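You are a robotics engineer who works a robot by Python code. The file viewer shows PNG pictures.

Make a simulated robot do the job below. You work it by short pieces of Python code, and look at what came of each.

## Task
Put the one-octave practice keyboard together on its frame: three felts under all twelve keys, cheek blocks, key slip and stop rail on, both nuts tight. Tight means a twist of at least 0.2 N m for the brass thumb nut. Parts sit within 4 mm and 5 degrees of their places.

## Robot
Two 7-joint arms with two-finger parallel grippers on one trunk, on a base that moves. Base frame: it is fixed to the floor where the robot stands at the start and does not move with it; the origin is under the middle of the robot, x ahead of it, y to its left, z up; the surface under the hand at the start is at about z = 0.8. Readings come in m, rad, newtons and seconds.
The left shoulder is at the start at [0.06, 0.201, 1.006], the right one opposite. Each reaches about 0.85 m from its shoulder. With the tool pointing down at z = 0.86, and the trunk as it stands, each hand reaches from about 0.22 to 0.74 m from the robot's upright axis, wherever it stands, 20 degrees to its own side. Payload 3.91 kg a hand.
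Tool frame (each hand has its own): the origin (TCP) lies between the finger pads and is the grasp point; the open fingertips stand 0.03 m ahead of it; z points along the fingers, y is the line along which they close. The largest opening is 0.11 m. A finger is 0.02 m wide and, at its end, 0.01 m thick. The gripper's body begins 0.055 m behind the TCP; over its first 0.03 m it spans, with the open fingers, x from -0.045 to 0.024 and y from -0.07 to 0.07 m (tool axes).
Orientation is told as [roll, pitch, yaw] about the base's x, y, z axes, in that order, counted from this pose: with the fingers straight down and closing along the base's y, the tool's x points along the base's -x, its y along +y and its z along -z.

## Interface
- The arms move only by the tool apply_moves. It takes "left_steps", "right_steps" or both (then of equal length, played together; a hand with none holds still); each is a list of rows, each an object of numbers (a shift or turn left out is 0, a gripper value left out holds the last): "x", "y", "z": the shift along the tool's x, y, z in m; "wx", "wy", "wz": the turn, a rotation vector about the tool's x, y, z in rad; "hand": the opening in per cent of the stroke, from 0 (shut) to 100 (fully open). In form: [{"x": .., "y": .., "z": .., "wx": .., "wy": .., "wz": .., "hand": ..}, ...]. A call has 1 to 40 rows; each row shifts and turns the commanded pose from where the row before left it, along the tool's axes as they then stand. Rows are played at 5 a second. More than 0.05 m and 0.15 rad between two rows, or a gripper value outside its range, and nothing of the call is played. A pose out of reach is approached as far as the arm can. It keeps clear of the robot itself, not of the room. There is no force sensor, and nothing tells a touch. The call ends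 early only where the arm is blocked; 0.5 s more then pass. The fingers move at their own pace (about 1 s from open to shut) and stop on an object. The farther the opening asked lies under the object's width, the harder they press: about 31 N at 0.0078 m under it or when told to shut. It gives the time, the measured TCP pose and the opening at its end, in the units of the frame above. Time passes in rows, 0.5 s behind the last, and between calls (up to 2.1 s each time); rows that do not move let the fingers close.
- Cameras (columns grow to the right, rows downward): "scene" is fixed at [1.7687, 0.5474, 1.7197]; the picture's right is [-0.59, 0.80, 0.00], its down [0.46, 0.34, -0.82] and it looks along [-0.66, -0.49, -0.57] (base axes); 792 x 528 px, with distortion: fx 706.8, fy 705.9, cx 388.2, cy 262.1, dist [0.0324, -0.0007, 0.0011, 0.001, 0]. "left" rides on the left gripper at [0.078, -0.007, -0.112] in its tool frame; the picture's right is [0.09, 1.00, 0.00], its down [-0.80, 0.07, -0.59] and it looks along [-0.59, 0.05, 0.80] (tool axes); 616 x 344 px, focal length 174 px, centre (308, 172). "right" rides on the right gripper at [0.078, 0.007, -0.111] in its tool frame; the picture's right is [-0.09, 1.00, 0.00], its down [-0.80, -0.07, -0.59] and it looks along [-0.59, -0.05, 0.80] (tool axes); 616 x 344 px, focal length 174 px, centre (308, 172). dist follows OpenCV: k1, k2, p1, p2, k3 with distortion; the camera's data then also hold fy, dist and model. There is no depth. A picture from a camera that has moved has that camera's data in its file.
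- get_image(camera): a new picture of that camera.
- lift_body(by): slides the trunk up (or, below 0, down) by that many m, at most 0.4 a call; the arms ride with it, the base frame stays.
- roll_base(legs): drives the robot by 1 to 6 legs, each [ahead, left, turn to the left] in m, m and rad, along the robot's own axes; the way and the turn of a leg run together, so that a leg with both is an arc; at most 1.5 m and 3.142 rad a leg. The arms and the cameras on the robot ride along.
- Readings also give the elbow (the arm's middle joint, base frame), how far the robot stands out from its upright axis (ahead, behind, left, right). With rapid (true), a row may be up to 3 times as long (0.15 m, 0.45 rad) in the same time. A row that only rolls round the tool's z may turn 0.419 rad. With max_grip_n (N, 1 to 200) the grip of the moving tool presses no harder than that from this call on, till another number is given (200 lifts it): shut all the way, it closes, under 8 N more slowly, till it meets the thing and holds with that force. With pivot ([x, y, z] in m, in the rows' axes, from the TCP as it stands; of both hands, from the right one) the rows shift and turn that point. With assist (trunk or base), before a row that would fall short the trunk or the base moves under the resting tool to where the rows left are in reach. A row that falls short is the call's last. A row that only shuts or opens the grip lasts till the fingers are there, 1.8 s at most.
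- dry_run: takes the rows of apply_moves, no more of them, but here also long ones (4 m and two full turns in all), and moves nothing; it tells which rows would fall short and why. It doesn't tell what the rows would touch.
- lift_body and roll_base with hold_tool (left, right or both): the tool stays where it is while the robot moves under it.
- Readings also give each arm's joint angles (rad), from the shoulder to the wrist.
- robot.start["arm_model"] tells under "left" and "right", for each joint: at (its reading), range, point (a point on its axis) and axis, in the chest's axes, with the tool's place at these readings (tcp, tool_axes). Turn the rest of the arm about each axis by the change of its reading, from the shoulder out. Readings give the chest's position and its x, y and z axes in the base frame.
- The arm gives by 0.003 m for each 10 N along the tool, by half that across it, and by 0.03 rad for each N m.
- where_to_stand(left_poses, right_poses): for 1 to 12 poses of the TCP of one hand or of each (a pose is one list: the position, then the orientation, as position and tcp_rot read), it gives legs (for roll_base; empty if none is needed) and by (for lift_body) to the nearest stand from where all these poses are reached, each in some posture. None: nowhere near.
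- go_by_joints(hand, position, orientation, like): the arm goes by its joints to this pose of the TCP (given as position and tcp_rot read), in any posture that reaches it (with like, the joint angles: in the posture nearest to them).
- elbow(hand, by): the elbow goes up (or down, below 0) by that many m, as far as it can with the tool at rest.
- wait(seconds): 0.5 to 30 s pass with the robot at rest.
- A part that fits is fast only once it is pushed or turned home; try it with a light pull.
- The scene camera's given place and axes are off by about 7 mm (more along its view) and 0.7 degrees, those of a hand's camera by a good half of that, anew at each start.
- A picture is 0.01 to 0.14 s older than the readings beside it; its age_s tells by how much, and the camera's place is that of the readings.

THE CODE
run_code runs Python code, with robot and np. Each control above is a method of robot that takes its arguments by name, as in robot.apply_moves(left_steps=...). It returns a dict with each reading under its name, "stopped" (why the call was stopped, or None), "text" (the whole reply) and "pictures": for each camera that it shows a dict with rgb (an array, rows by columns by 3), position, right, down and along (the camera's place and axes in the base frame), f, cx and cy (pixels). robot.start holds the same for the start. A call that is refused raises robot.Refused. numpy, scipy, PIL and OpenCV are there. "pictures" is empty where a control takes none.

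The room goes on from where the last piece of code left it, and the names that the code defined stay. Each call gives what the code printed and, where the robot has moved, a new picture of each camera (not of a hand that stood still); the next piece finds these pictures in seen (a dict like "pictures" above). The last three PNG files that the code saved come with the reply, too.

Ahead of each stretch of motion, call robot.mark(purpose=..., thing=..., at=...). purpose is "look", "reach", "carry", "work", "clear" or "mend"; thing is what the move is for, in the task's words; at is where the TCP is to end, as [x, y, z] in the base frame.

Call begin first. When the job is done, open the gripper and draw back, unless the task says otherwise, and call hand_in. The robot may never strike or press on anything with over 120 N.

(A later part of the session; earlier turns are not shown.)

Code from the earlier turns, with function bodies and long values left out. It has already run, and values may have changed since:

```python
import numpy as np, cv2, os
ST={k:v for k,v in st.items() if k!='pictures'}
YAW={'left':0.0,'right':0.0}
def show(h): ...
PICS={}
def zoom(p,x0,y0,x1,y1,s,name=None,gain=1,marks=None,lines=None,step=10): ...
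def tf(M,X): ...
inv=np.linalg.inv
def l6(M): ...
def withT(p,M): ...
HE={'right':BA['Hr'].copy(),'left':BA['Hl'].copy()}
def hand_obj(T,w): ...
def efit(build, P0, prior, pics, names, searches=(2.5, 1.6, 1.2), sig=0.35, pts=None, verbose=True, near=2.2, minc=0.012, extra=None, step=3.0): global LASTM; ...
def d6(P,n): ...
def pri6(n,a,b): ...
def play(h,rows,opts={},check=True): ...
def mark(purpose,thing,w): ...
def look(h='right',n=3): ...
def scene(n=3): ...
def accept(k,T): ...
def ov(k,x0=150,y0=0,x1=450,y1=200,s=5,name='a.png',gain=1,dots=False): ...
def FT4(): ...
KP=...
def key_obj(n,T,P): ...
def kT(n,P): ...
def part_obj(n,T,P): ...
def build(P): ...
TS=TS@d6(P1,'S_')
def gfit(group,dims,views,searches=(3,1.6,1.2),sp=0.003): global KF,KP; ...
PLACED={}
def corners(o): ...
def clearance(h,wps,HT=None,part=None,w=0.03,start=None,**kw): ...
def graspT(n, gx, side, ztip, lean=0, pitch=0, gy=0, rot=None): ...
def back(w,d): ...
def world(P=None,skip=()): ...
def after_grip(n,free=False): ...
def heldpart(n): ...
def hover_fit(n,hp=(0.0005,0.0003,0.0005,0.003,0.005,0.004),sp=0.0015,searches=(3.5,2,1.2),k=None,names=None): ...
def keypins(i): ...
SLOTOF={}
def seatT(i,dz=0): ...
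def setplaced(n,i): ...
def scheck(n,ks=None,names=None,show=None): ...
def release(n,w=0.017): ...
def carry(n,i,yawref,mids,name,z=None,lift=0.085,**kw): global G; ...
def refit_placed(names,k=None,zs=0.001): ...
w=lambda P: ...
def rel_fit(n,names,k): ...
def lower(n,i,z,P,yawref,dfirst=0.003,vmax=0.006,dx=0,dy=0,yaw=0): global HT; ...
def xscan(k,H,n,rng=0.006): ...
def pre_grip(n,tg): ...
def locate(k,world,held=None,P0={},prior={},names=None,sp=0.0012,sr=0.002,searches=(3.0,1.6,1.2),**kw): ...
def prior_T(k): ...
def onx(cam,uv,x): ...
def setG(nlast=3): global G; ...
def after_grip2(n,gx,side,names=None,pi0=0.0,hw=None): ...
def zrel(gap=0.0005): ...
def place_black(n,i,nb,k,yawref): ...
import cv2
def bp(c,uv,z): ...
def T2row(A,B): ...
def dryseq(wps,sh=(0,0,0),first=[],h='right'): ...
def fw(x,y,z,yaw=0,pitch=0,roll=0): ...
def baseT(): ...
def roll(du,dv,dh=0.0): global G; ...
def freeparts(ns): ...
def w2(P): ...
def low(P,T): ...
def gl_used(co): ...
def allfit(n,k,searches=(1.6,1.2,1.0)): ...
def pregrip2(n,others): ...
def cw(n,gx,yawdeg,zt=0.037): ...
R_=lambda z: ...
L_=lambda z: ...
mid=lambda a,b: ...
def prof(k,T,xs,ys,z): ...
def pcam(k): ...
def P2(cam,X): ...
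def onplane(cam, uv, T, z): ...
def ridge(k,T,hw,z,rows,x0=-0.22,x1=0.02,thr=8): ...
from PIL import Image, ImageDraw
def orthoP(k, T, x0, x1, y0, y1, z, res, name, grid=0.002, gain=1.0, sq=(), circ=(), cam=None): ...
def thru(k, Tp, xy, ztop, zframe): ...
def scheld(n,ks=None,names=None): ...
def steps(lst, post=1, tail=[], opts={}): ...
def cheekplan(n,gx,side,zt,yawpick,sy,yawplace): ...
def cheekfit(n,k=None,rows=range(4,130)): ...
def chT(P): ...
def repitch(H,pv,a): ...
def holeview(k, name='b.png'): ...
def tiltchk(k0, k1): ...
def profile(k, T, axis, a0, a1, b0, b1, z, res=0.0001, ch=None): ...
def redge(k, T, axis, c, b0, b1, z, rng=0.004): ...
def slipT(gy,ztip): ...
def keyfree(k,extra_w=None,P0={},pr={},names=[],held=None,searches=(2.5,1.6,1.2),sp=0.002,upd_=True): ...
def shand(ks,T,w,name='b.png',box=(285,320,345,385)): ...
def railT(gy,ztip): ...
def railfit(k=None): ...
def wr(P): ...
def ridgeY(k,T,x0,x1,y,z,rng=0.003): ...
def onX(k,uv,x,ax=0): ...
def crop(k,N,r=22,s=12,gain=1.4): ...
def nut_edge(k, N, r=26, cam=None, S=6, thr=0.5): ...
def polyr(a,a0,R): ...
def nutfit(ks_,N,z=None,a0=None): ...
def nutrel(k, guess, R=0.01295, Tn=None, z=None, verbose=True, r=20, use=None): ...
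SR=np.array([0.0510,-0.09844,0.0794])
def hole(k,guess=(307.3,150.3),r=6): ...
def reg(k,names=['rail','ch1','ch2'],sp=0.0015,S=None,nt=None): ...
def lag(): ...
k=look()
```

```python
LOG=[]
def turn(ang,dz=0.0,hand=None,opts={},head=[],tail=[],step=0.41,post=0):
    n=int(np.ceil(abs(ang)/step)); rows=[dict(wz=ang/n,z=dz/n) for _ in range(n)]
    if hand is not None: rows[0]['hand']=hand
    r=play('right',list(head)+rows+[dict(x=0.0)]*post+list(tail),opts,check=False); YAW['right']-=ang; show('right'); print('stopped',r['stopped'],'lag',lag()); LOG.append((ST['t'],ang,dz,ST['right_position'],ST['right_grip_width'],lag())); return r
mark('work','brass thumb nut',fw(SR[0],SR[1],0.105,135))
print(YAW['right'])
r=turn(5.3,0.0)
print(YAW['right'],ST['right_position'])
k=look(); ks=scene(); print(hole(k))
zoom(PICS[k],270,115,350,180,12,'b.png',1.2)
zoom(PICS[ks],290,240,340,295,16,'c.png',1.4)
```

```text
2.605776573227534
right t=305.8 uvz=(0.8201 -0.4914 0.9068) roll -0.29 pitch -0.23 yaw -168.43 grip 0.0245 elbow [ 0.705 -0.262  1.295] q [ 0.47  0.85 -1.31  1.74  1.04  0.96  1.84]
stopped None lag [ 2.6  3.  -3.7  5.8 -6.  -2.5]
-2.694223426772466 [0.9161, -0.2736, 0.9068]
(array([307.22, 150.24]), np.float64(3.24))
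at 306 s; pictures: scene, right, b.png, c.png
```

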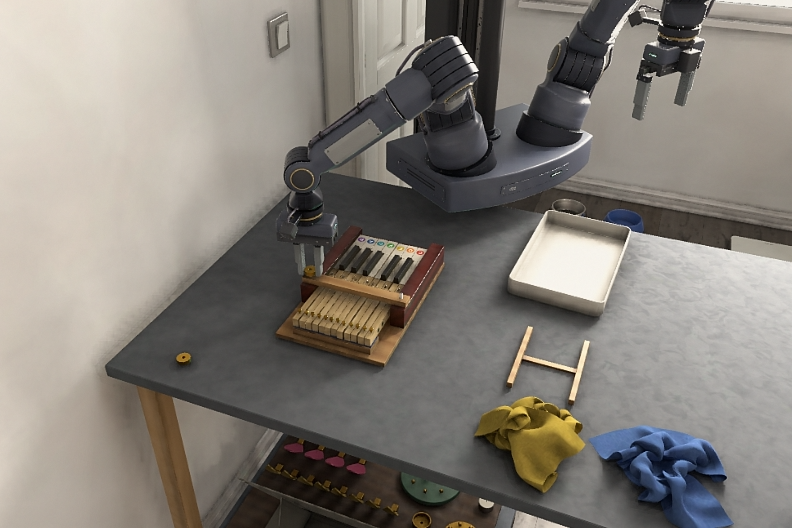

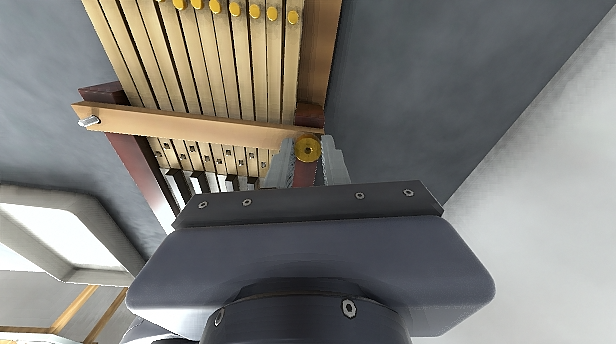

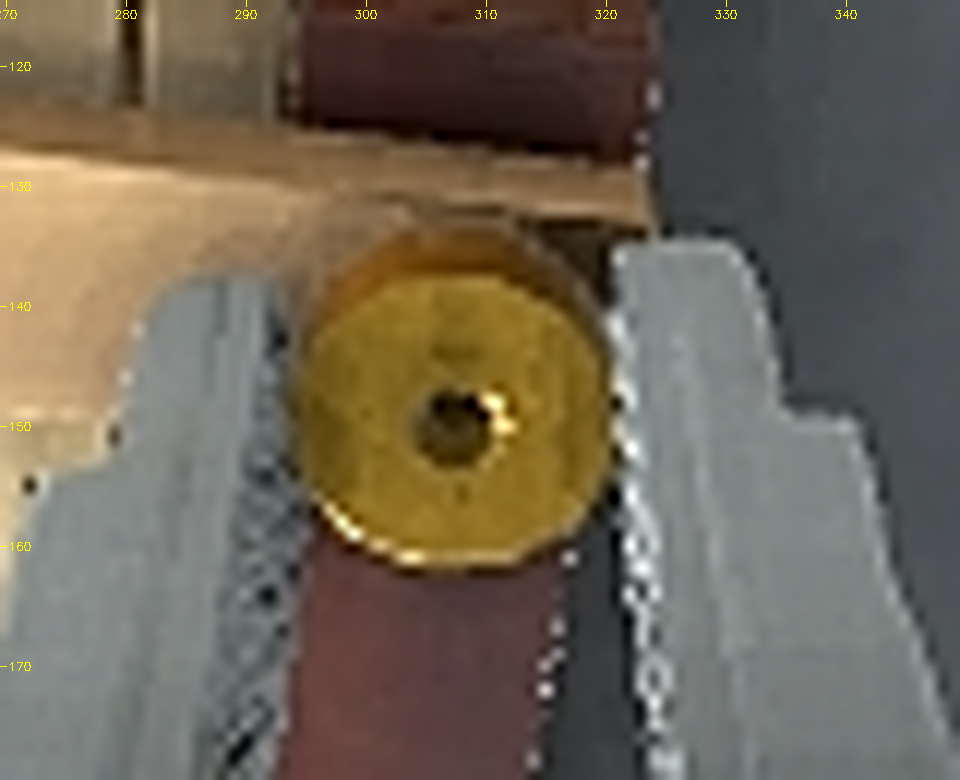

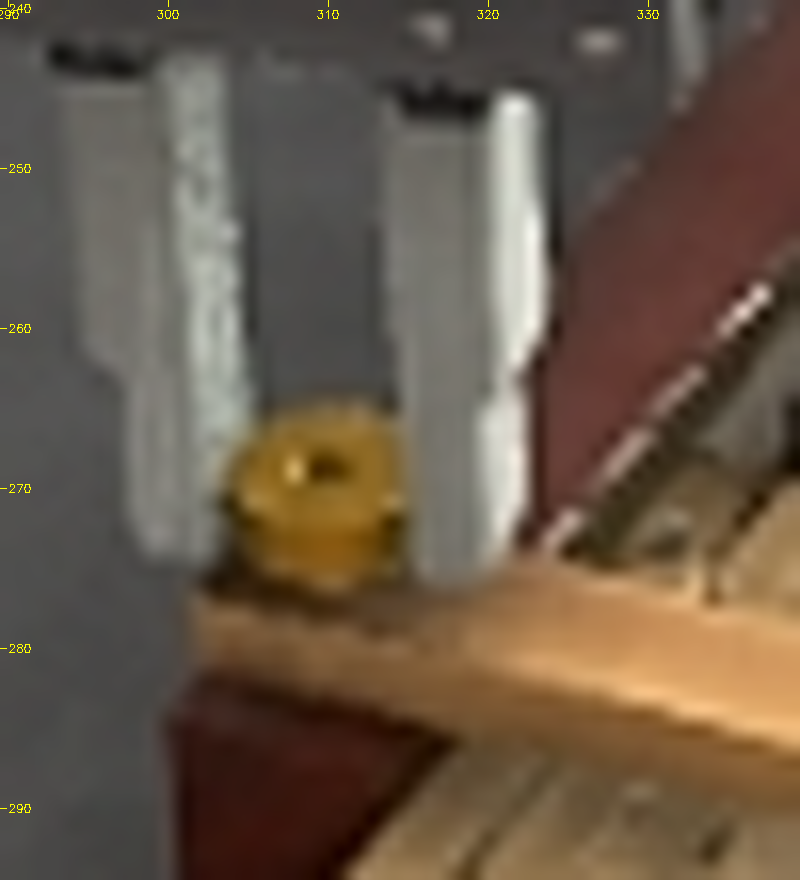

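```python
print(PICS['R183']['st']['right_position'],ST['right_position'],ST["right joints allow a turn about the tool's z of"])
P,T,b=reg(k,S=SR,sp=0.002)
P,SD,T=keyfree(k,names=['ch1','ch2'],sp=0.002,upd_=False); print((tf(inv(FT4()),T[:3,3])*1000).round(2))
ov(k,60,0,360,200,4,'a.png',1.2)
```

```text
[0.9164, -0.2722, 0.907] [0.9161, -0.2736, 0.9068] [1.222, -6.283]
R184/k3 n48 0.27px R184/ch1 n97 0.52px R184/F n22 0.31px R184/E n70 0.22px R184/B n3 0.07px R184/rail n299 0.45px R184/ch2 n36 0.45px R184/k1 n28 0.15px R184/k4 n30 0.22px R184/k5 n109 0.28px R184/fr n42 0.23px R184/A n35 0.27px R184/G n25 0.41px R184/C n41 0.33px R184/k2 n16 0.32px R184/D n92 0.54px
R184 vis (0.8193 -0.4912 0.9051) r-0.32 p-0.22 y-168.20 | read-vis [ 0.7  0.6 -1.8 -0.3 -0.5  4.9] pred-vis [ 1.  -0.1 -2.  -5.1 -0.7  8.2]
TCP in frame [ 50.05 -98.45 104.8 ] nut bottom [ 49.89 -98.29  70.9 ] off stud [-1.11  0.15 -8.5 ] sd [np.float64(0.2), np.float64(0.15), np.float64(0.29)]
R184/k3 n70 0.27px R184/ch1 n99 0.50px R184/F n49 0.32px R184/E n96 0.21px R184/B n7 0.29px R184/ch2 n33 0.49px R184/k1 n46 0.48px R184/k4 n79 0.30px R184/k5 n80 0.30px R184/fr n44 0.22px R184/A n48 0.38px R184/G n52 0.46px R184/C n46 0.32px R184/k2 n29 0.46px R184/D n69 0.27px
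R184 vis (0.8187 -0.4913 0.9048) r-0.39 p-0.17 y-168.24 | read-vis [ 1.3  0.7 -2.1 -1.4 -1.4  4.2] pred-vis [ 1.6 -0.  -2.3 -6.3 -1.7  7.4]
[ 49.49 -98.51 104.46]
at 306 s; pictures: a.png
```

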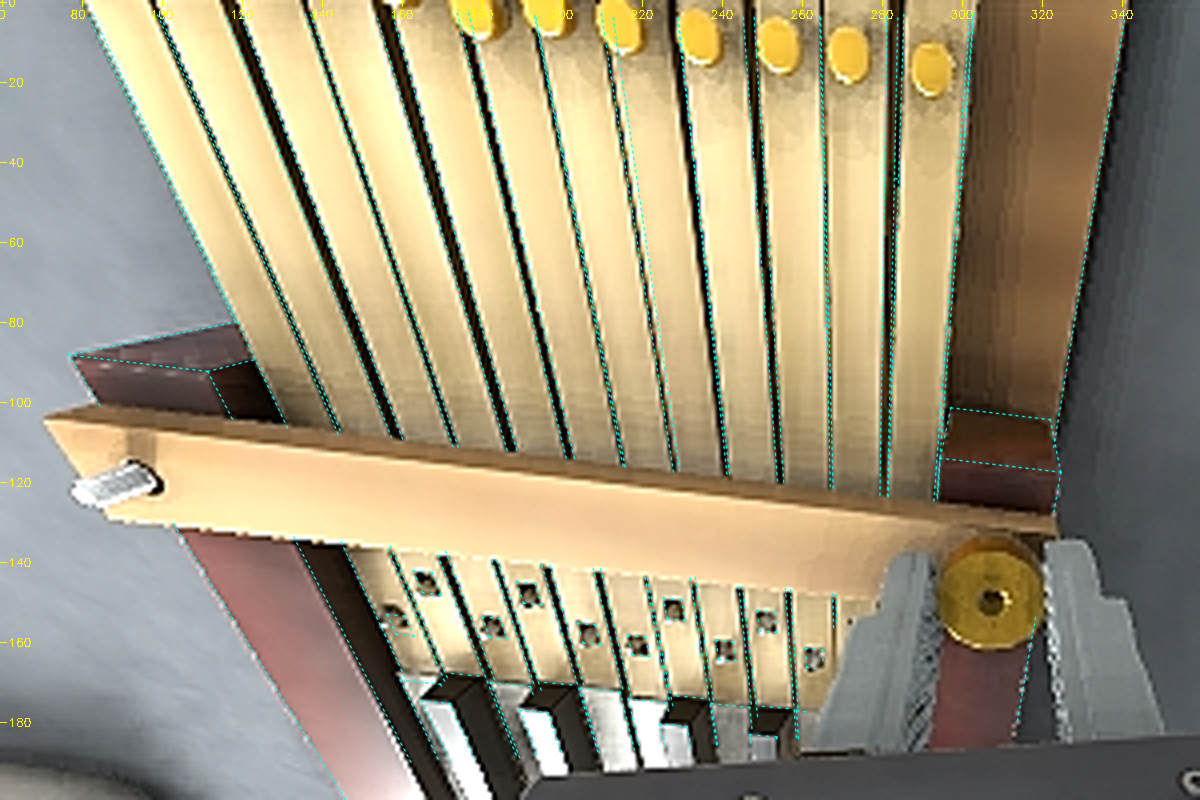

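```python
def sov(ks,S,ztop,name='c.png',s=22,r=16,gain=1.8):
    c=withT(PICS[ks],TS); F=FT4(); uv=P2(c,tf(F,[[S[0],S[1],0.075]]))[0].round(); im=np.asarray(PICS[ks]['rgb'],np.float32)
    M=np.array([[1/s,0,uv[0]-r],[0,1/s,uv[1]-r]],np.float32)
    I=Image.fromarray(np.clip(cv2.warpAffine(im,M,(2*r*s,2*r*s),flags=cv2.INTER_CUBIC|cv2.WARP_INVERSE_MAP)*gain,0,255).astype(np.uint8)); d=ImageDraw.Draw(I)
    a=np.linspace(0,2*np.pi,61)
    for R_,z in ((0.0128,ztop),(0.003,ztop)):
        q=(P2(c,tf(F,np.stack([S[0]+R_*np.cos(a),S[1]+R_*np.sin(a),np.full(61,z)],1)))-uv+r)*s; d.line([tuple(x) for x in q],fill='cyan')
    for z in (0.068,0.0794):
        q=(P2(c,tf(F,[[S[0],S[1],z]]))[0]-uv+r)*s; d.line([(q[0]-8,q[1]),(q[0]+8,q[1])],fill='red')
    if name: I.save(name)
    return np.asarray(I)
Image.fromarray(np.hstack([sov('S172',SR,0.0794,None,gain=1.2),sov(ks,SR,0.0835,None)])).save('c.png')
def shole(ks,S,z0=0.083):
    c=withT(PICS[ks],TS); F=FT4(); g=P2(c,tf(F,[[S[0],S[1],z0]]))[0]; uv,rad=hole(ks,tuple(g),r=3)
    zs=np.arange(0.07,0.095,0.0001); q=P2(c,tf(F,np.stack([np.full_like(zs,S[0]),np.full_like(zs,S[1]),zs],1))); i=np.argmin(np.linalg.norm(q-uv,axis=1)); return uv,rad,round(zs[i]*1000,1),(uv-q[i]).round(2)
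print(shole(ks,SR))
```

```text
(array([310.03, 268.76]), np.float64(1.4), np.float64(84.4), array([ 0.07, -0.01]))
at 306 s; pictures: c.png
```

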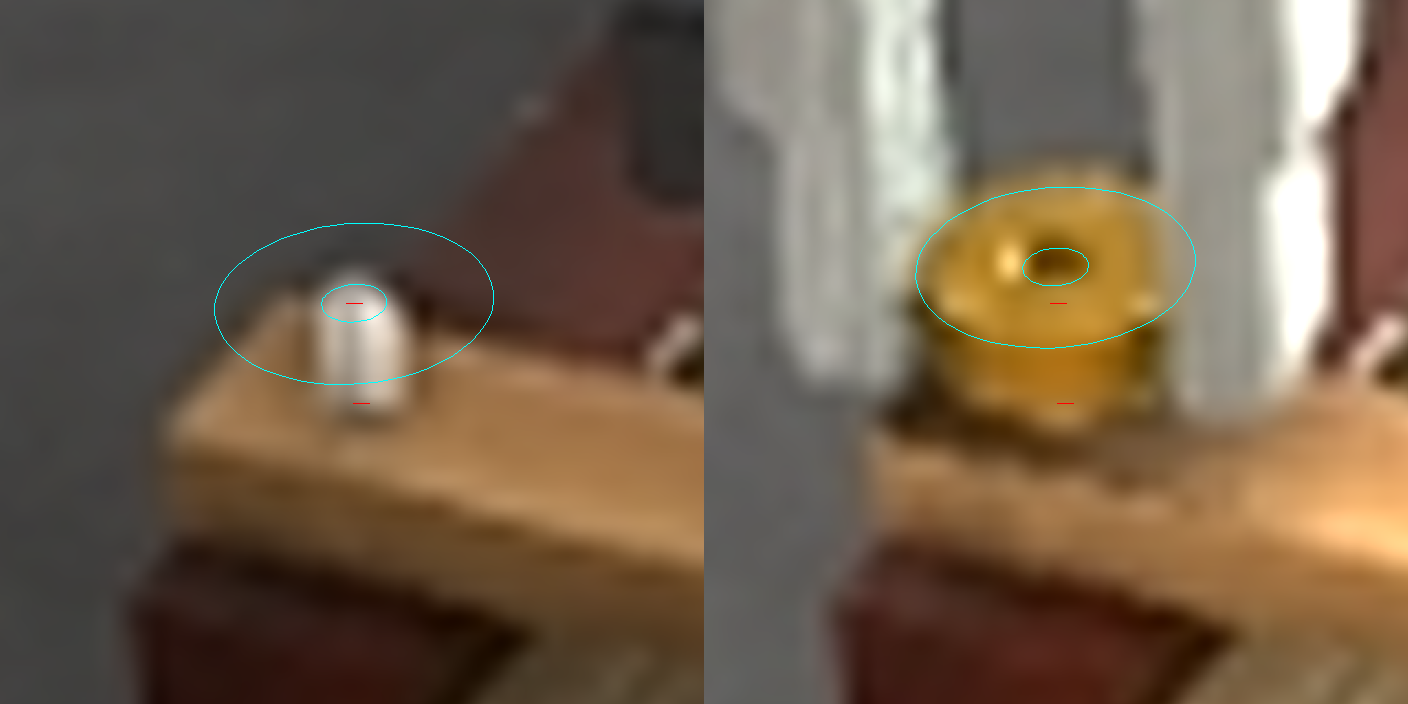

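```python
KE=[k]; STK=5*np.pi/3
mark('work','brass thumb nut',fw(SR[0],SR[1],0.106,135))
r=turn(-STK,-0.0015,head=[dict(hand=31.0)],post=0)
k=look(); ks=scene(); P,T,b=reg(k,S=SR,sp=0.002); print(hole(k))
zoom(PICS[k],270,115,350,180,12,'b.png',1.2)
print(ST["right joints allow a turn about the tool's z of"],ST['right_position'])
```

```text
right t=309.4 uvz=(0.8214 -0.4913 0.9053) roll 0.11 pitch -0.06 yaw 131.46 grip 0.0338 elbow [ 0.645 -0.434  1.362] q [ 1.2   0.44 -0.15  1.74 -0.04  0.63 -2.61]
stopped None lag [ 4.7 -1.7 -0.7 -3.3 -2.7 -0.5]
R186/k3 n34 0.40px R186/ch2 n46 0.44px R186/F n36 0.39px R186/E n4 0.58px R186/B n105 0.37px R186/rail n52 0.47px R186/k1 n59 0.51px R186/k4 n4 0.72px R186/k5 n22 0.38px R186/fr n58 0.66px R186/A n33 0.44px R186/G n34 0.45px R186/C n4 0.12px R186/k2 n37 0.34px R186/D n18 0.41px
R186 vis (0.8210 -0.4910 0.9045) r0.29 p-0.18 y131.18 | read-vis [ 0.3  0.2 -1.4  2.5  1.6 -4. ] pred-vis [ -1.3   1.9  -1.7   5.9  -4.1 -10.1]
TCP in frame [ 51.76 -98.23 104.2 ] nut bottom [ 51.56 -98.26  70.3 ] off stud [ 0.56  0.18 -9.1 ] sd [np.float64(0.18), np.float64(0.12), np.float64(0.32)]
(array([307.77, 151.48]), np.float64(3.33))
[6.283, -1.222] [0.9173, -0.2732, 0.9053]
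at 309 s; pictures: scene, right, b.png
```

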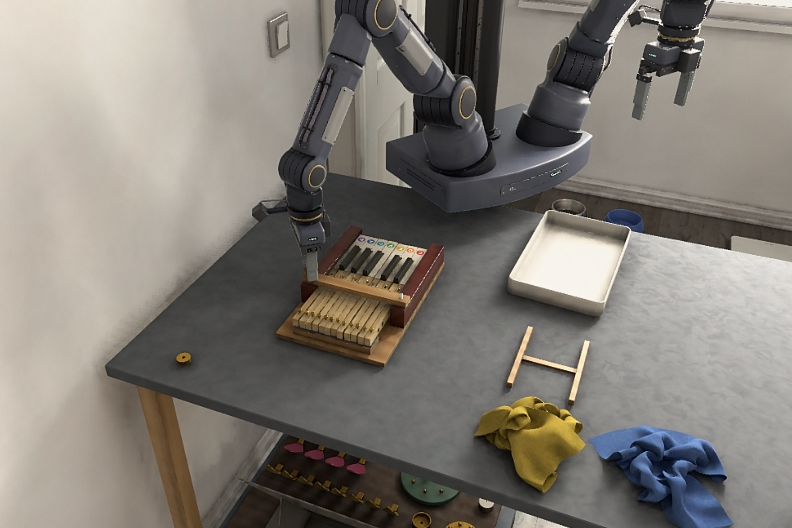

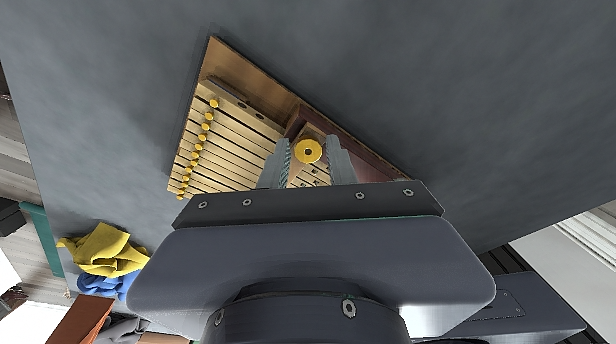

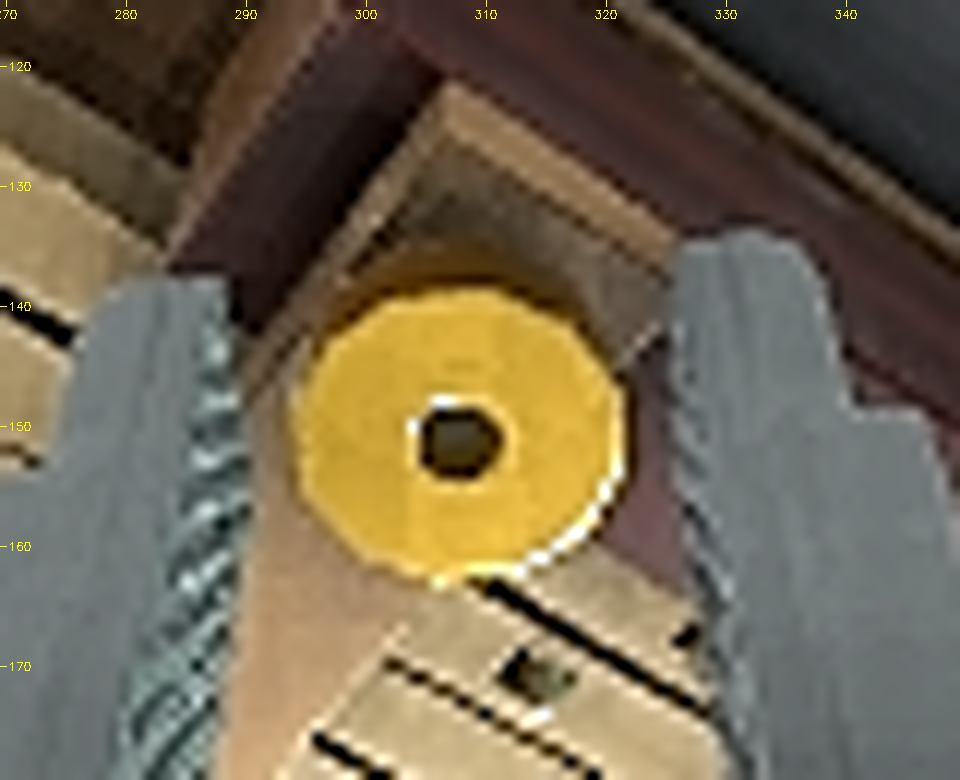

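```python
def nutz(k,S,guess=(307.5,151)):
    uv,rad=hole(k,guess); c=pcam(k); F=FT4(); zs=np.arange(0.07,0.095,0.00005)
    q=P2(c,tf(F,np.stack([np.full_like(zs,S[0]),np.full_like(zs,S[1]),zs],1))); i=np.argmin(np.linalg.norm(q-uv,axis=1))
    nt=tf(inv(PICS[k]['T']),tf(F,[S[0],S[1],zs[i]])); print(k,'nut top z %.2f'%(zs[i]*1000),'miss px',(uv-q[i]).round(2),'in tool',(nt*1000).round(2)); return zs[i]
k=look(); P,T,b=reg(k,S=SR,sp=0.002); 
for kk in ('R183','R184','R186',k): nutz(kk,SR)
print(ST['right_position'],ST['right_tcp_rot'],PICS[k]['age_s'])
ov(k,150,20,400,200,5,'a.png',1.2)
```

```text
R188/k3 n35 0.32px R188/ch2 n47 0.44px R188/F n32 0.35px R188/E n2 0.05px R188/B n106 0.37px R188/rail n52 0.46px R188/k1 n28 0.31px R188/k4 n22 0.39px R188/k5 n19 0.28px R188/fr n56 0.58px R188/A n5 0.56px R188/G n34 0.40px R188/C n10 0.49px R188/k2 n34 0.29px R188/D n30 0.44px
R188 vis (0.8212 -0.4911 0.9052) r0.36 p-0.13 y131.10 | read-vis [ 0.2  0.3 -0.7  3.8  0.7 -5.4] pred-vis [-0.2  0.1  0.7  1.3 -0.9 -1.4]
TCP in frame [ 51.92 -98.31 104.89] nut bottom [ 51.7  -98.39  70.99] off stud [ 0.7   0.05 -8.41] sd [np.float64(0.18), np.float64(0.12), np.float64(0.3)]
R183 nut top z 84.65 miss px [-0.15  0.01] in tool [ 0.21  0.12 22.1 ]
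R184 nut top z 84.75 miss px [-0.45 -0.01] in tool [ 1.55  0.36 19.7 ]
R186 nut top z 83.55 miss px [-0.34  0.01] in tool [-0.27  0.61 20.65]
R188 nut top z 83.95 miss px [-0.4  0. ] in tool [-0.45  0.65 20.95]
[0.9173, -0.2732, 0.9053] [0.002, -0.001, 2.544] 0.122
at 309 s; pictures: a.png
```

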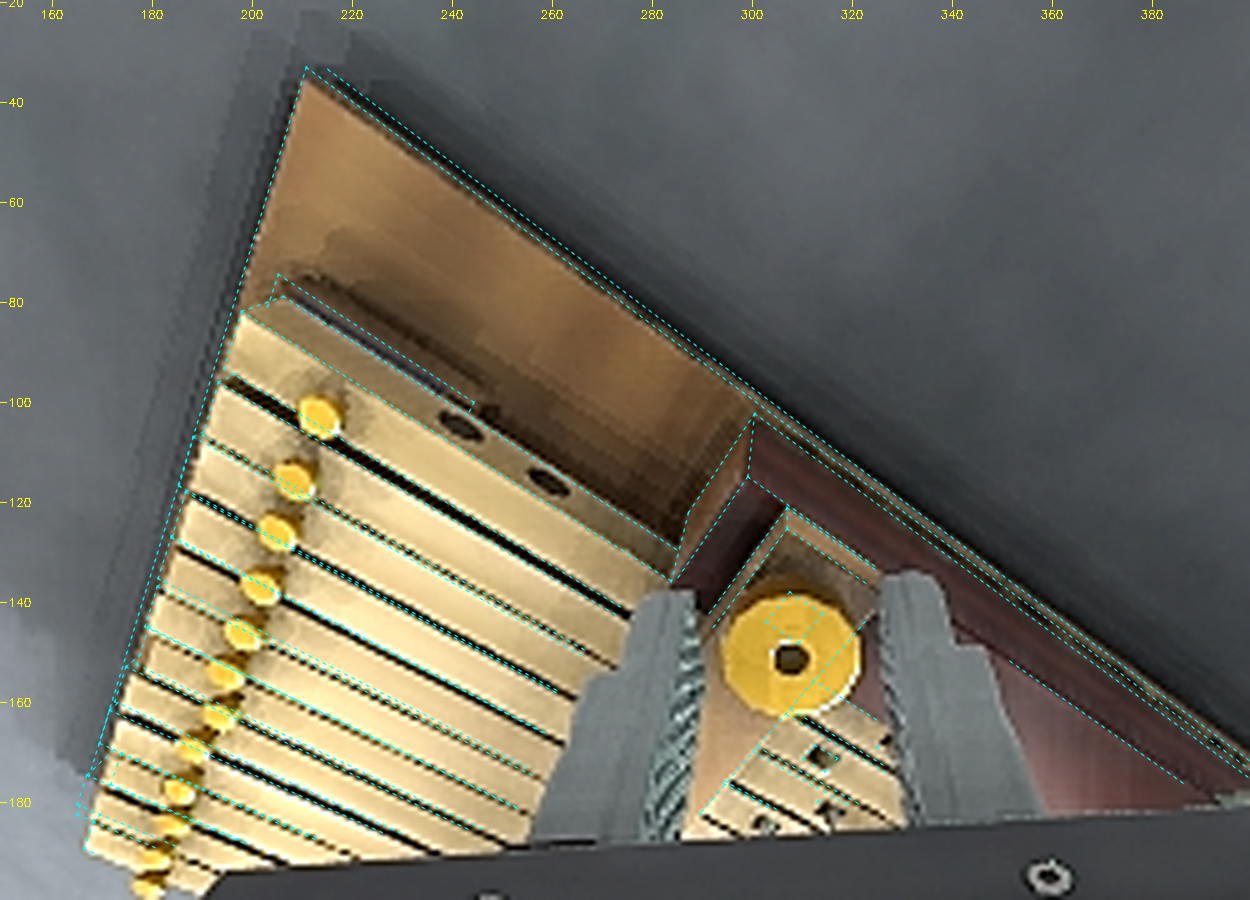

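```python
ks=scene()
def shift(ka,kb,box):
    x0,y0,x1,y1=box; g=lambda k:cv2.cvtColor(np.asarray(PICS[k]['rgb'],np.float32),cv2.COLOR_RGB2GRAY)
    a=g(ka)[y0:y1,x0:x1]; M=np.array([[1,0,x0],[0,1,y0]],np.float32)
    cc,M=cv2.findTransformECC(a,g(kb),M,cv2.MOTION_TRANSLATION,(3,200,1e-6),None,1); return (M[:,2]-[x0,y0]).round(2),round(cc,3)
BX={'rear left':(365,340,400,372),'rear right':(272,318,305,345),'front left':(420,238,450,275),'left stud':(390,285,412,310),'tray':(505,280,540,305),'nut2':(170,345,198,370)}
SK=[k for k in PICS if k[0]=='S']; print(SK[-8:])
for kb in SK[-5:]: print(kb,{n:tuple(shift('S172',kb,b)[0]) for n,b in BX.items()})
```

```text
['S169', 'S171', 'S172', 'S175', 'S178', 'S185', 'S187', 'S189']
S175 {'rear left': (np.float64(0.05), np.float64(-0.01)), 'rear right': (np.float64(0.27), np.float64(-0.03)), 'front left': (np.float64(0.01), np.float64(-0.0)), 'left stud': (np.float64(0.01), np.float64(-0.01)), 'tray': (np.float64(-0.02), np.float64(0.0)), 'nut2': (np.float64(0.01), np.float64(0.04))}
S178 {'rear left': (np.float64(0.0), np.float64(0.01)), 'rear right': (np.float64(0.02), np.float64(-0.02)), 'front left': (np.float64(0.02), np.float64(-0.01)), 'left stud': (np.float64(-0.0), np.float64(0.02)), 'tray': (np.float64(-0.05), np.float64(-0.03)), 'nut2': (np.float64(0.03), np.float64(0.01))}
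S185 {'rear left': (np.float64(0.01), np.float64(0.02)), 'rear right': (np.float64(0.0), np.float64(-0.01)), 'front left': (np.float64(0.0), np.float64(0.0)), 'left stud': (np.float64(-0.02), np.float64(0.01)), 'tray': (np.float64(-0.01), np.float64(-0.02)), 'nut2': (np.float64(-0.03), np.float64(0.0))}
S187 {'rear left': (np.float64(0.01), np.float64(0.03)), 'rear right': (np.float64(0.02), np.float64(-0.03)), 'front left': (np.float64(0.0), np.float64(-0.01)), 'left stud': (np.float64(-0.03), np.float64(0.01)), 'tray': (np.float64(-0.06), np.float64(-0.0)), 'nut2': (np.float64(-0.01), np.float64(0.01))}
S189 {'rear left': (np.float64(0.02), np.float64(0.03)), 'rear right': (np.float64(0.01), np.float64(-0.01)), 'front left': (np.float64(-0.02), np.float64(-0.0)), 'left stud': (np.float64(-0.03), np.float64(-0.0)), 'tray': (np.float64(-0.05), np.float64(-0.02)), 'nut2': (np.float64(-0.01), np.float64(0.01))}
at 309 s; pictures: none, as the robot has not moved
```

```python
def reg2(k,S=None,names=['rail','ch1','ch2'],sp=0.002,syaw=0.015,acc=True,verbose=False):
    p=PICS[k]; T0=p.get('T',None); T0=prior_T(k) if T0 is None else T0
    Tr=prior_T(k); ns=[m for m in PLACED if m in SLOTOF]
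    def build(P):
        T=Tr@d6(P,'c'); o=world(skip=ns); o.update({m:part_obj(m,seatT(SLOTOF[m])@d6(P,m+'_'),KP) for m in ns}); o['hand']=hand_obj(T,p['w'])
        return {k:(withT(p,T@HE['right']),o)}
    pr=pri6('c',sp,0.002); pr['c5']=syaw; d=l6(inv(Tr)@T0); Q={'c%d'%i:d[i] for i in range(6)}
    for m in ns:
        pr.update({m+'_0':0.0012,m+'_1':0.0006,m+'_2':0.0002,m+'_5':0.005}); d=l6(inv(seatT(SLOTOF[m]))@PLACED[m]); Q.update({m+'_%d'%i:d[i] for i in (0,1,5)}); Q[m+'_2']=0.0
    P,SD=efit(build,Q,pr,[k],['fr']+ns+list(names),searches=(3.5,2.5,1.6,1.2),step=2.5,verbose=verbose)
    p['sc']=build(P)[k]; p['names']=['fr']+ns+list(names); T=Tr@d6(P,'c')
    if acc: accept(k,T)
    else: p['T']=T
    F=inv(FT4())@T; print(k,'TCP in frame',(F[:3,3]*1000).round(2),'roll play %.1f mrad'%(P['c5']*1000)); 
    return P,T
for kk in ('R183','R184'): reg2(kk,acc=False); nutz(kk,SR)
reg2(k,verbose=True); nutz(k,SR)
ov(k,150,20,400,200,5,'a.png',1.2)
```

```text
R183 TCP in frame [ 51.07 -98.13 106.6 ] roll play 1.1 mrad
R183 nut top z 84.55 miss px [-0.22  0.01] in tool [ 0.23  0.19 22.05]
R184 TCP in frame [ 50.7  -98.51 105.06] roll play -9.3 mrad
R184 nut top z 83.30 miss px [-0.3 -0. ] in tool [ 0.41  0.13 21.75]
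R188/k3 n37 0.24px R188/ch2 n48 0.54px R188/F n36 0.28px R188/E n5 0.15px R188/B n93 0.29px R188/rail n53 0.54px R188/k1 n36 0.26px R188/k4 n3 0.07px R188/k5 n19 0.22px R188/fr n53 0.26px R188/A n2 0.17px R188/G n32 0.24px R188/C n3 0.19px R188/k2 n37 0.21px R188/D n17 0.36px
R188 vis (0.8211 -0.4916 0.9059) r0.29 p-0.14 y130.30 | read-vis [ -0.2  -0.1  -0.    2.4   0.9 -19.4] pred-vis [ -0.6  -0.3   1.4  -0.1  -0.7 -15.3]
R188 TCP in frame [ 51.87 -98.86 105.57] roll play 18.3 mrad
R188 nut top z 83.90 miss px [-0.05  0.01] in tool [-0.83  0.29 21.68]
at 309 s; pictures: a.png
```

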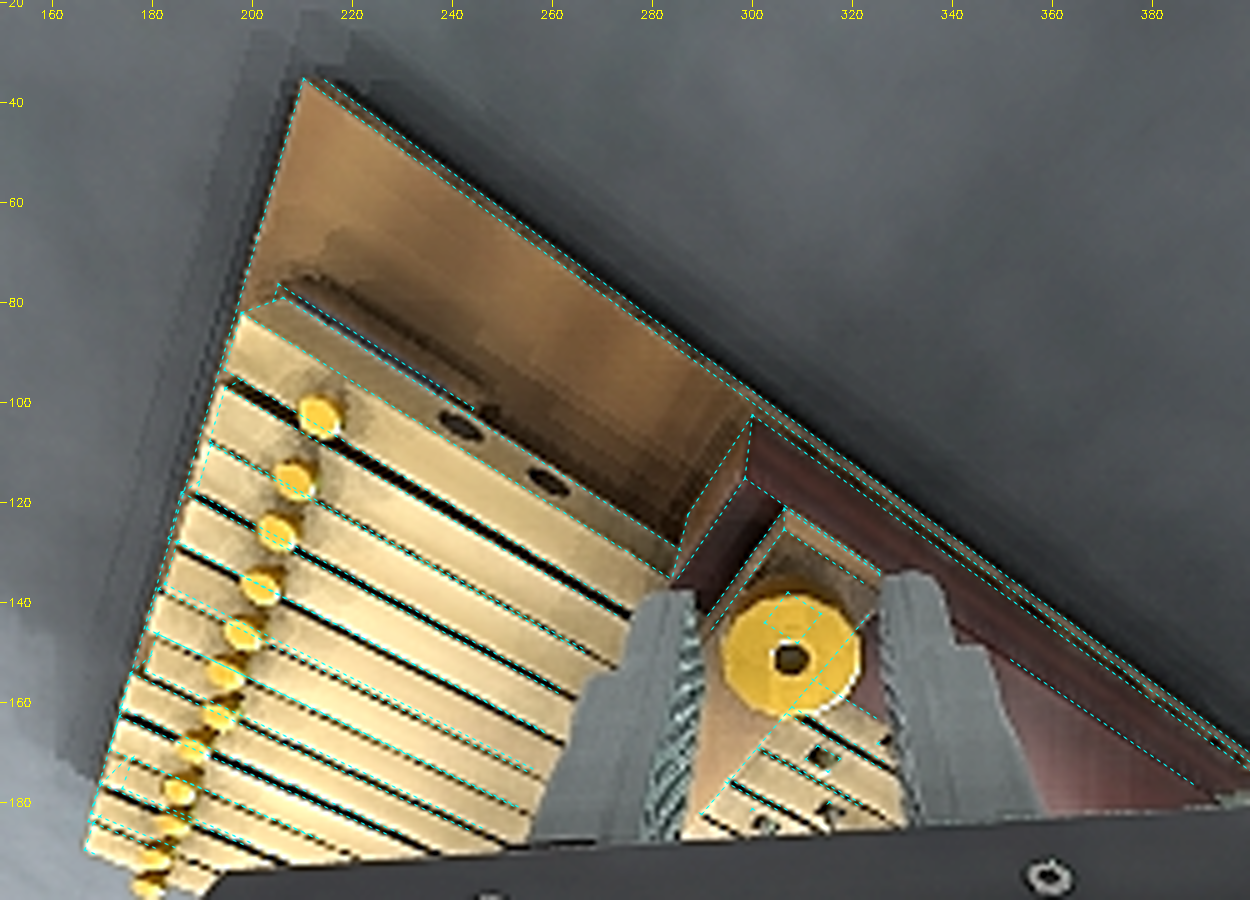

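```python
r=turn(STK,0.0012,head=[dict(x=-0.0006,y=0.0002),dict(hand=0.0)],post=1)
k=look(); ks=scene(); reg2(k); nutz(k,SR); print(shole(ks,SR),ST['right_position'])
zoom(PICS[k],270,115,350,180,12,'b.png',1.2)
```

```text
right t=313.4 uvz=(0.8203 -0.4910 0.9046) roll 0.17 pitch 0.06 yaw -168.83 grip 0.0247 elbow [ 0.703 -0.263  1.292] q [ 0.47  0.86 -1.32  1.75  1.06  0.95  1.83]
stopped None lag [ 3.3  3.1 -1.2 -2.2 -1.   4.5]
R190 vis (0.8207 -0.4907 0.9041) r0.12 p0.09 y-168.80 | read-vis [-0.3  0.6 -0.7  1.1 -1.1  0.7] pred-vis [-0.2  0.6 -0.5  1.7 -7.2 15.6]
R190 TCP in frame [ 51.43 -97.91 103.84] roll play -4.5 mrad
R190 nut top z 80.95 miss px [-0.64 -0.  ] in tool [-0.56  0.39 22.89]
(array([310.07, 268.85]), np.float64(1.37), np.float64(84.2), array([ 0.11, -0.  ])) [0.9162, -0.2732, 0.9046]
at 313 s; pictures: scene, right, b.png
```

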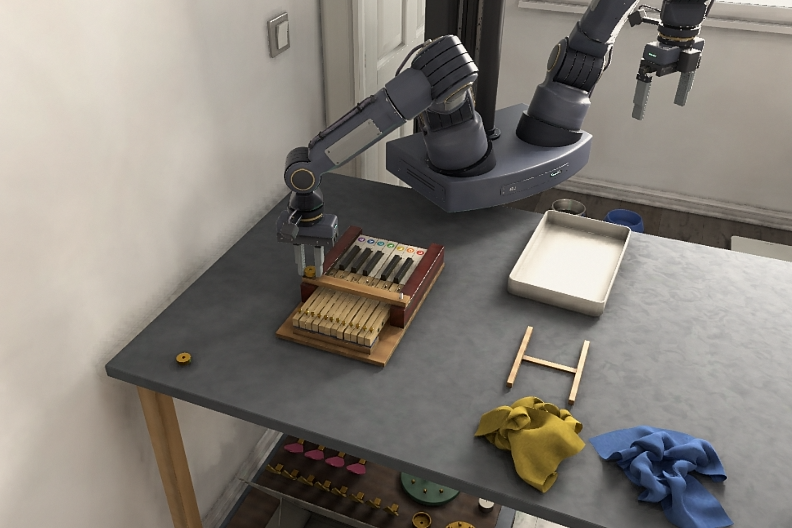

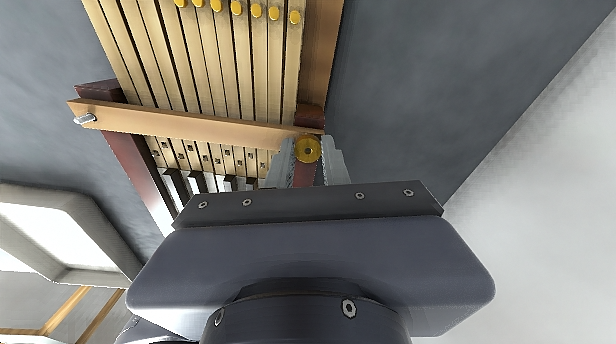

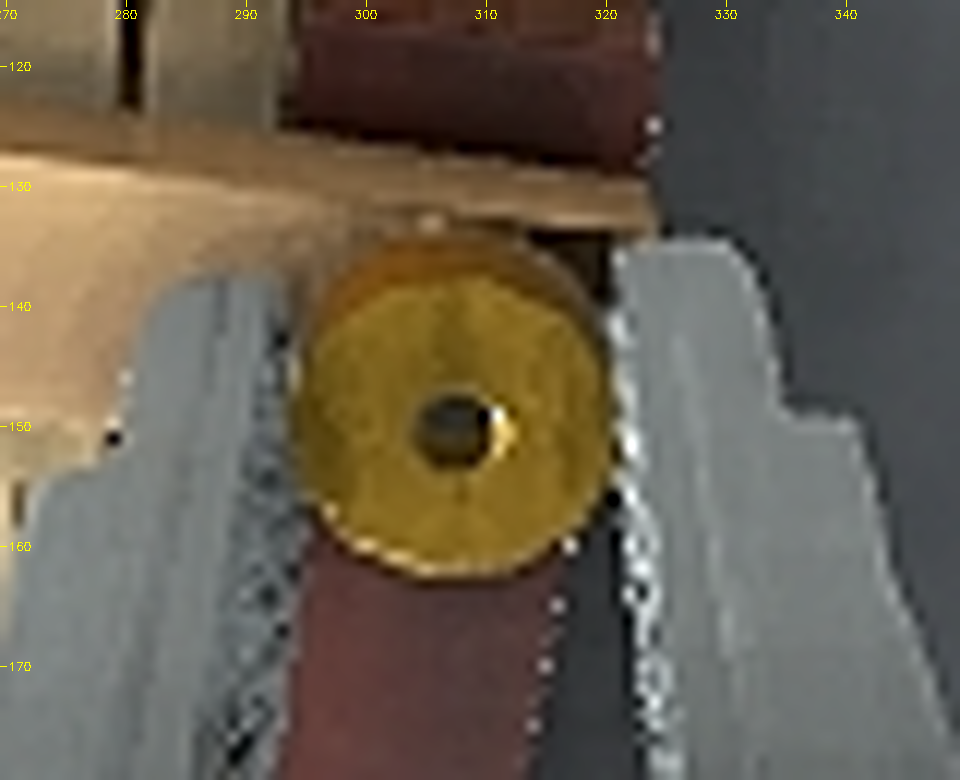

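```python
print(ks,k,hole('R184'),hole(k),shift('S185',ks,(304,264,314,276)),shift('S185',ks,(313,255,325,278)))
Image.fromarray(np.hstack([sov('S185',SR,0.0835,None),sov(ks,SR,0.0835,None)])).save('c.png')
Image.fromarray(np.hstack([np.asarray(Image.fromarray(np.clip(np.asarray(PICS[q]['rgb'],np.float32)[120:170,285:330]*1.6,0,255).astype(np.uint8)).resize((675,750),Image.BICUBIC)) for q in ('R184',k)])).save('b.png')
```

```text
S191 R190 (array([307.22, 150.24]), np.float64(3.24)) (array([307.26, 150.52]), np.float64(3.24)) (array([-0.16,  0.29]), 0.944) (array([0.1 , 0.52]), 0.982)
at 313 s; pictures: c.png, b.png
```

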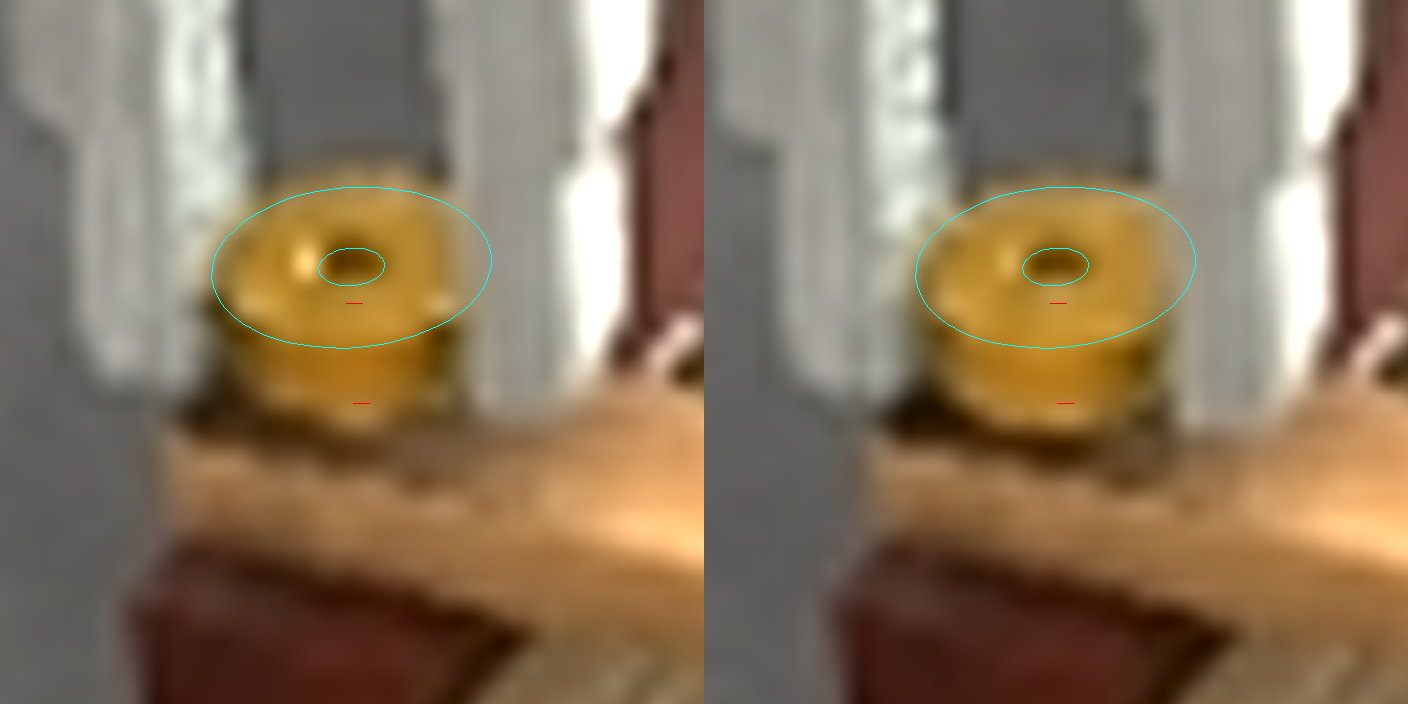

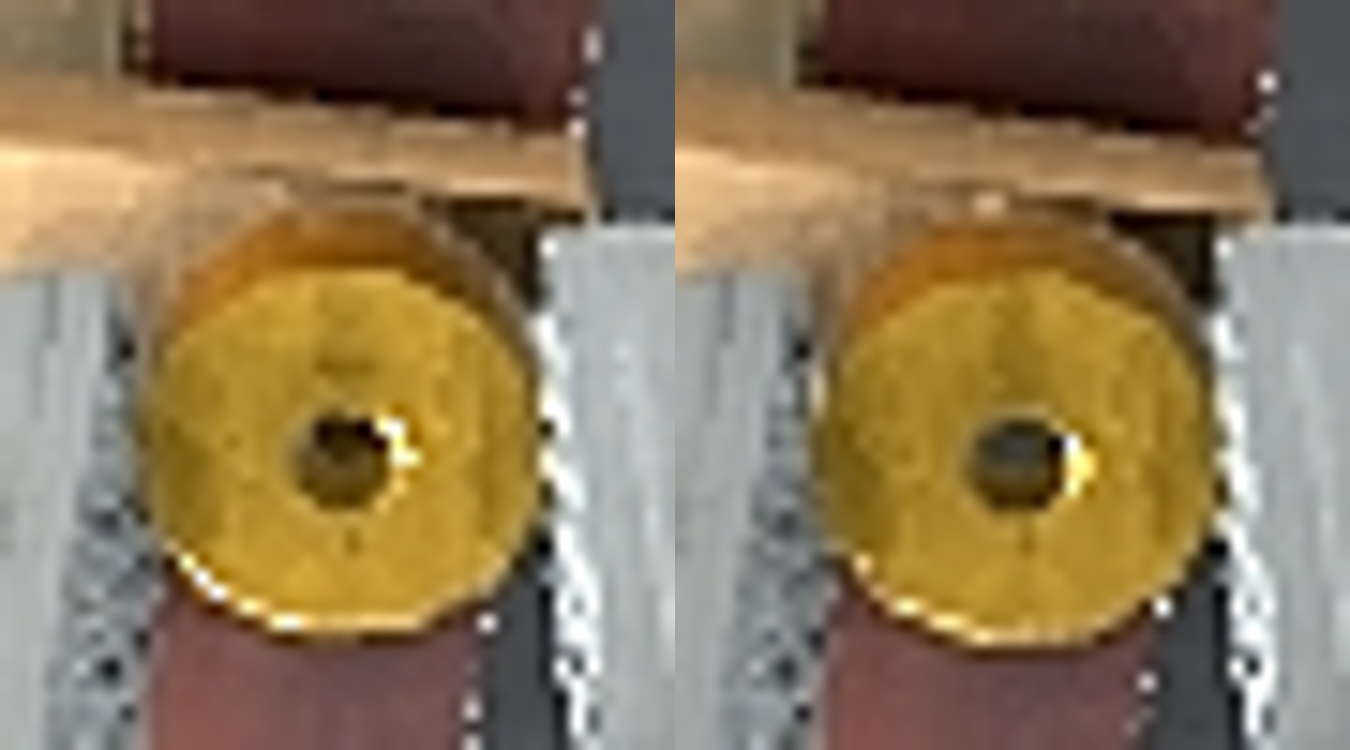

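```python
def cycle(back=STK,fwd=STK,rise=0.0004,feed=None,opts={},adj=(0,0),post=1):
    feed=fwd/(2*np.pi)*0.001 if feed is None else feed
    n=int(np.ceil(back/0.41)); hd=[dict(hand=31.0)]+[dict(wz=-back/n,z=-rise/n) for _ in range(n)]
    hd[-1].update(x=adj[0],y=adj[1]); hd+=[dict(hand=0.0)]
    YAW['right']+=back
    return turn(fwd,feed,head=hd,post=post,opts=opts)
SE=['S185','S191']
def check(S=SR,box=(304,264,314,276)):
    global k,ks
    k=look(); ks=scene(); reg2(k); print('hole',hole(k),'nut shift px',shift(SE[0],ks,box),shift(SE[-1],ks,box),'frame',shift('S172',ks,BX['rear left'])[0],shift('S172',ks,BX['front left'])[0],ST['right_position'],ST['right_grip_width']); SE.append(ks); KE.append(k)
    Image.fromarray(np.hstack([np.asarray(Image.fromarray(np.clip(np.asarray(PICS[q]['rgb'],np.float32)[120:170,285:330]*1.6,0,255).astype(np.uint8)).resize((450,500),Image.BICUBIC)) for q in KE[-2:]]+[np.asarray(Image.fromarray(sov(ks,S,0.0835,None)).resize((500,500)))])).save('b.png')
KE=['R184','R190']
r=cycle(); check()
```

```text
right t=321.0 uvz=(0.8194 -0.4907 0.9055) roll 0.06 pitch -0.06 yaw -168.94 grip 0.0247 elbow [ 0.706 -0.264  1.294] q [ 0.47  0.85 -1.31  1.75  1.05  0.95  1.84]
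stopped None lag [ 2.4  2.6 -2.5 -0.2 -3.   6.5]
R192 vis (0.8198 -0.4915 0.9045) r0.00 p-0.03 y-168.94 | read-vis [-0.3  0.2 -0.3  0.7 -0.7  0.8] pred-vis [ 1.  -0.6  0.8 -2.   2.2 -2.4]
R192 TCP in frame [ 50.56 -98.72 104.21] roll play -0.0 mrad
hole (array([307.2 , 149.25]), np.float64(3.31)) nut shift px (array([0.25, 0.47]), 0.894) (array([0.35, 0.22]), 0.883) frame [-0.01  0.02] [-0.02 -0.02] [0.9152, -0.2731, 0.9055] 0.0247
at 321 s; pictures: scene, b.png
```

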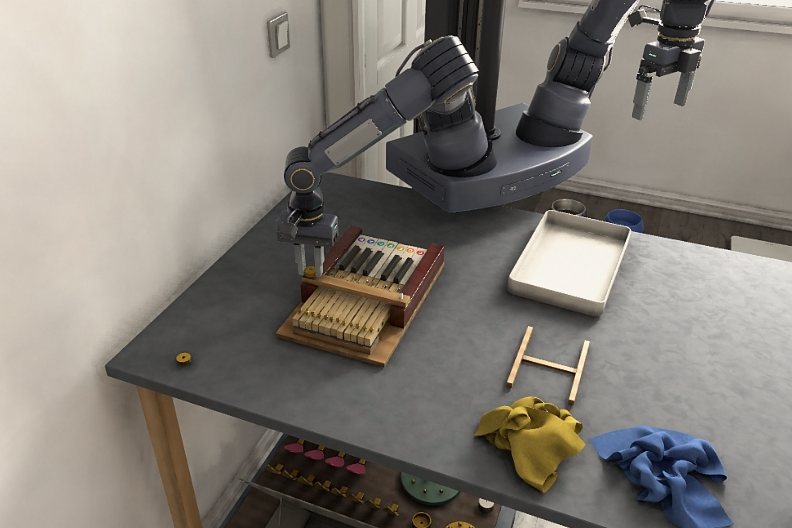

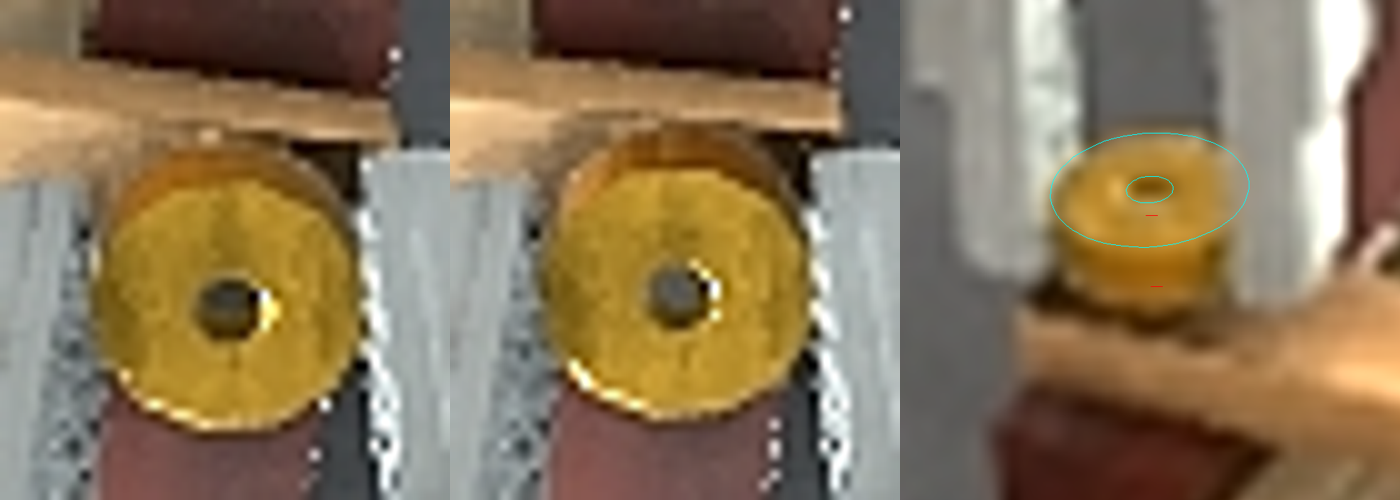

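```python
r=cycle(rise=0.0003); check()
```

```text
right t=328.6 uvz=(0.8197 -0.4909 0.9024) roll 0.06 pitch 0.11 yaw -168.94 grip 0.0247 elbow [ 0.705 -0.262  1.292] q [ 0.47  0.86 -1.32  1.75  1.07  0.96  1.83]
stopped None lag [ 2.7  2.8  0.1 -0.2 -0.   6.5]
R194 vis (0.8198 -0.4912 0.9022) r-0.10 p0.01 y-168.87 | read-vis [ 0.2  0.1 -0.7 -2.   1.2  1. ] pred-vis [-0.   0.3 -1.8 -1.9 -0.8  1.2]
R194 TCP in frame [ 50.53 -98.38 101.91] roll play -1.1 mrad
hole (array([307.09, 150.62]), np.float64(2.87)) nut shift px (array([-0.19,  0.79]), 0.858) (array([-0.22,  0.32]), 0.891) frame [0.01 0.03] [0.01 0.01] [0.9155, -0.2732, 0.9024] 0.0247
at 329 s; pictures: scene, b.png
```

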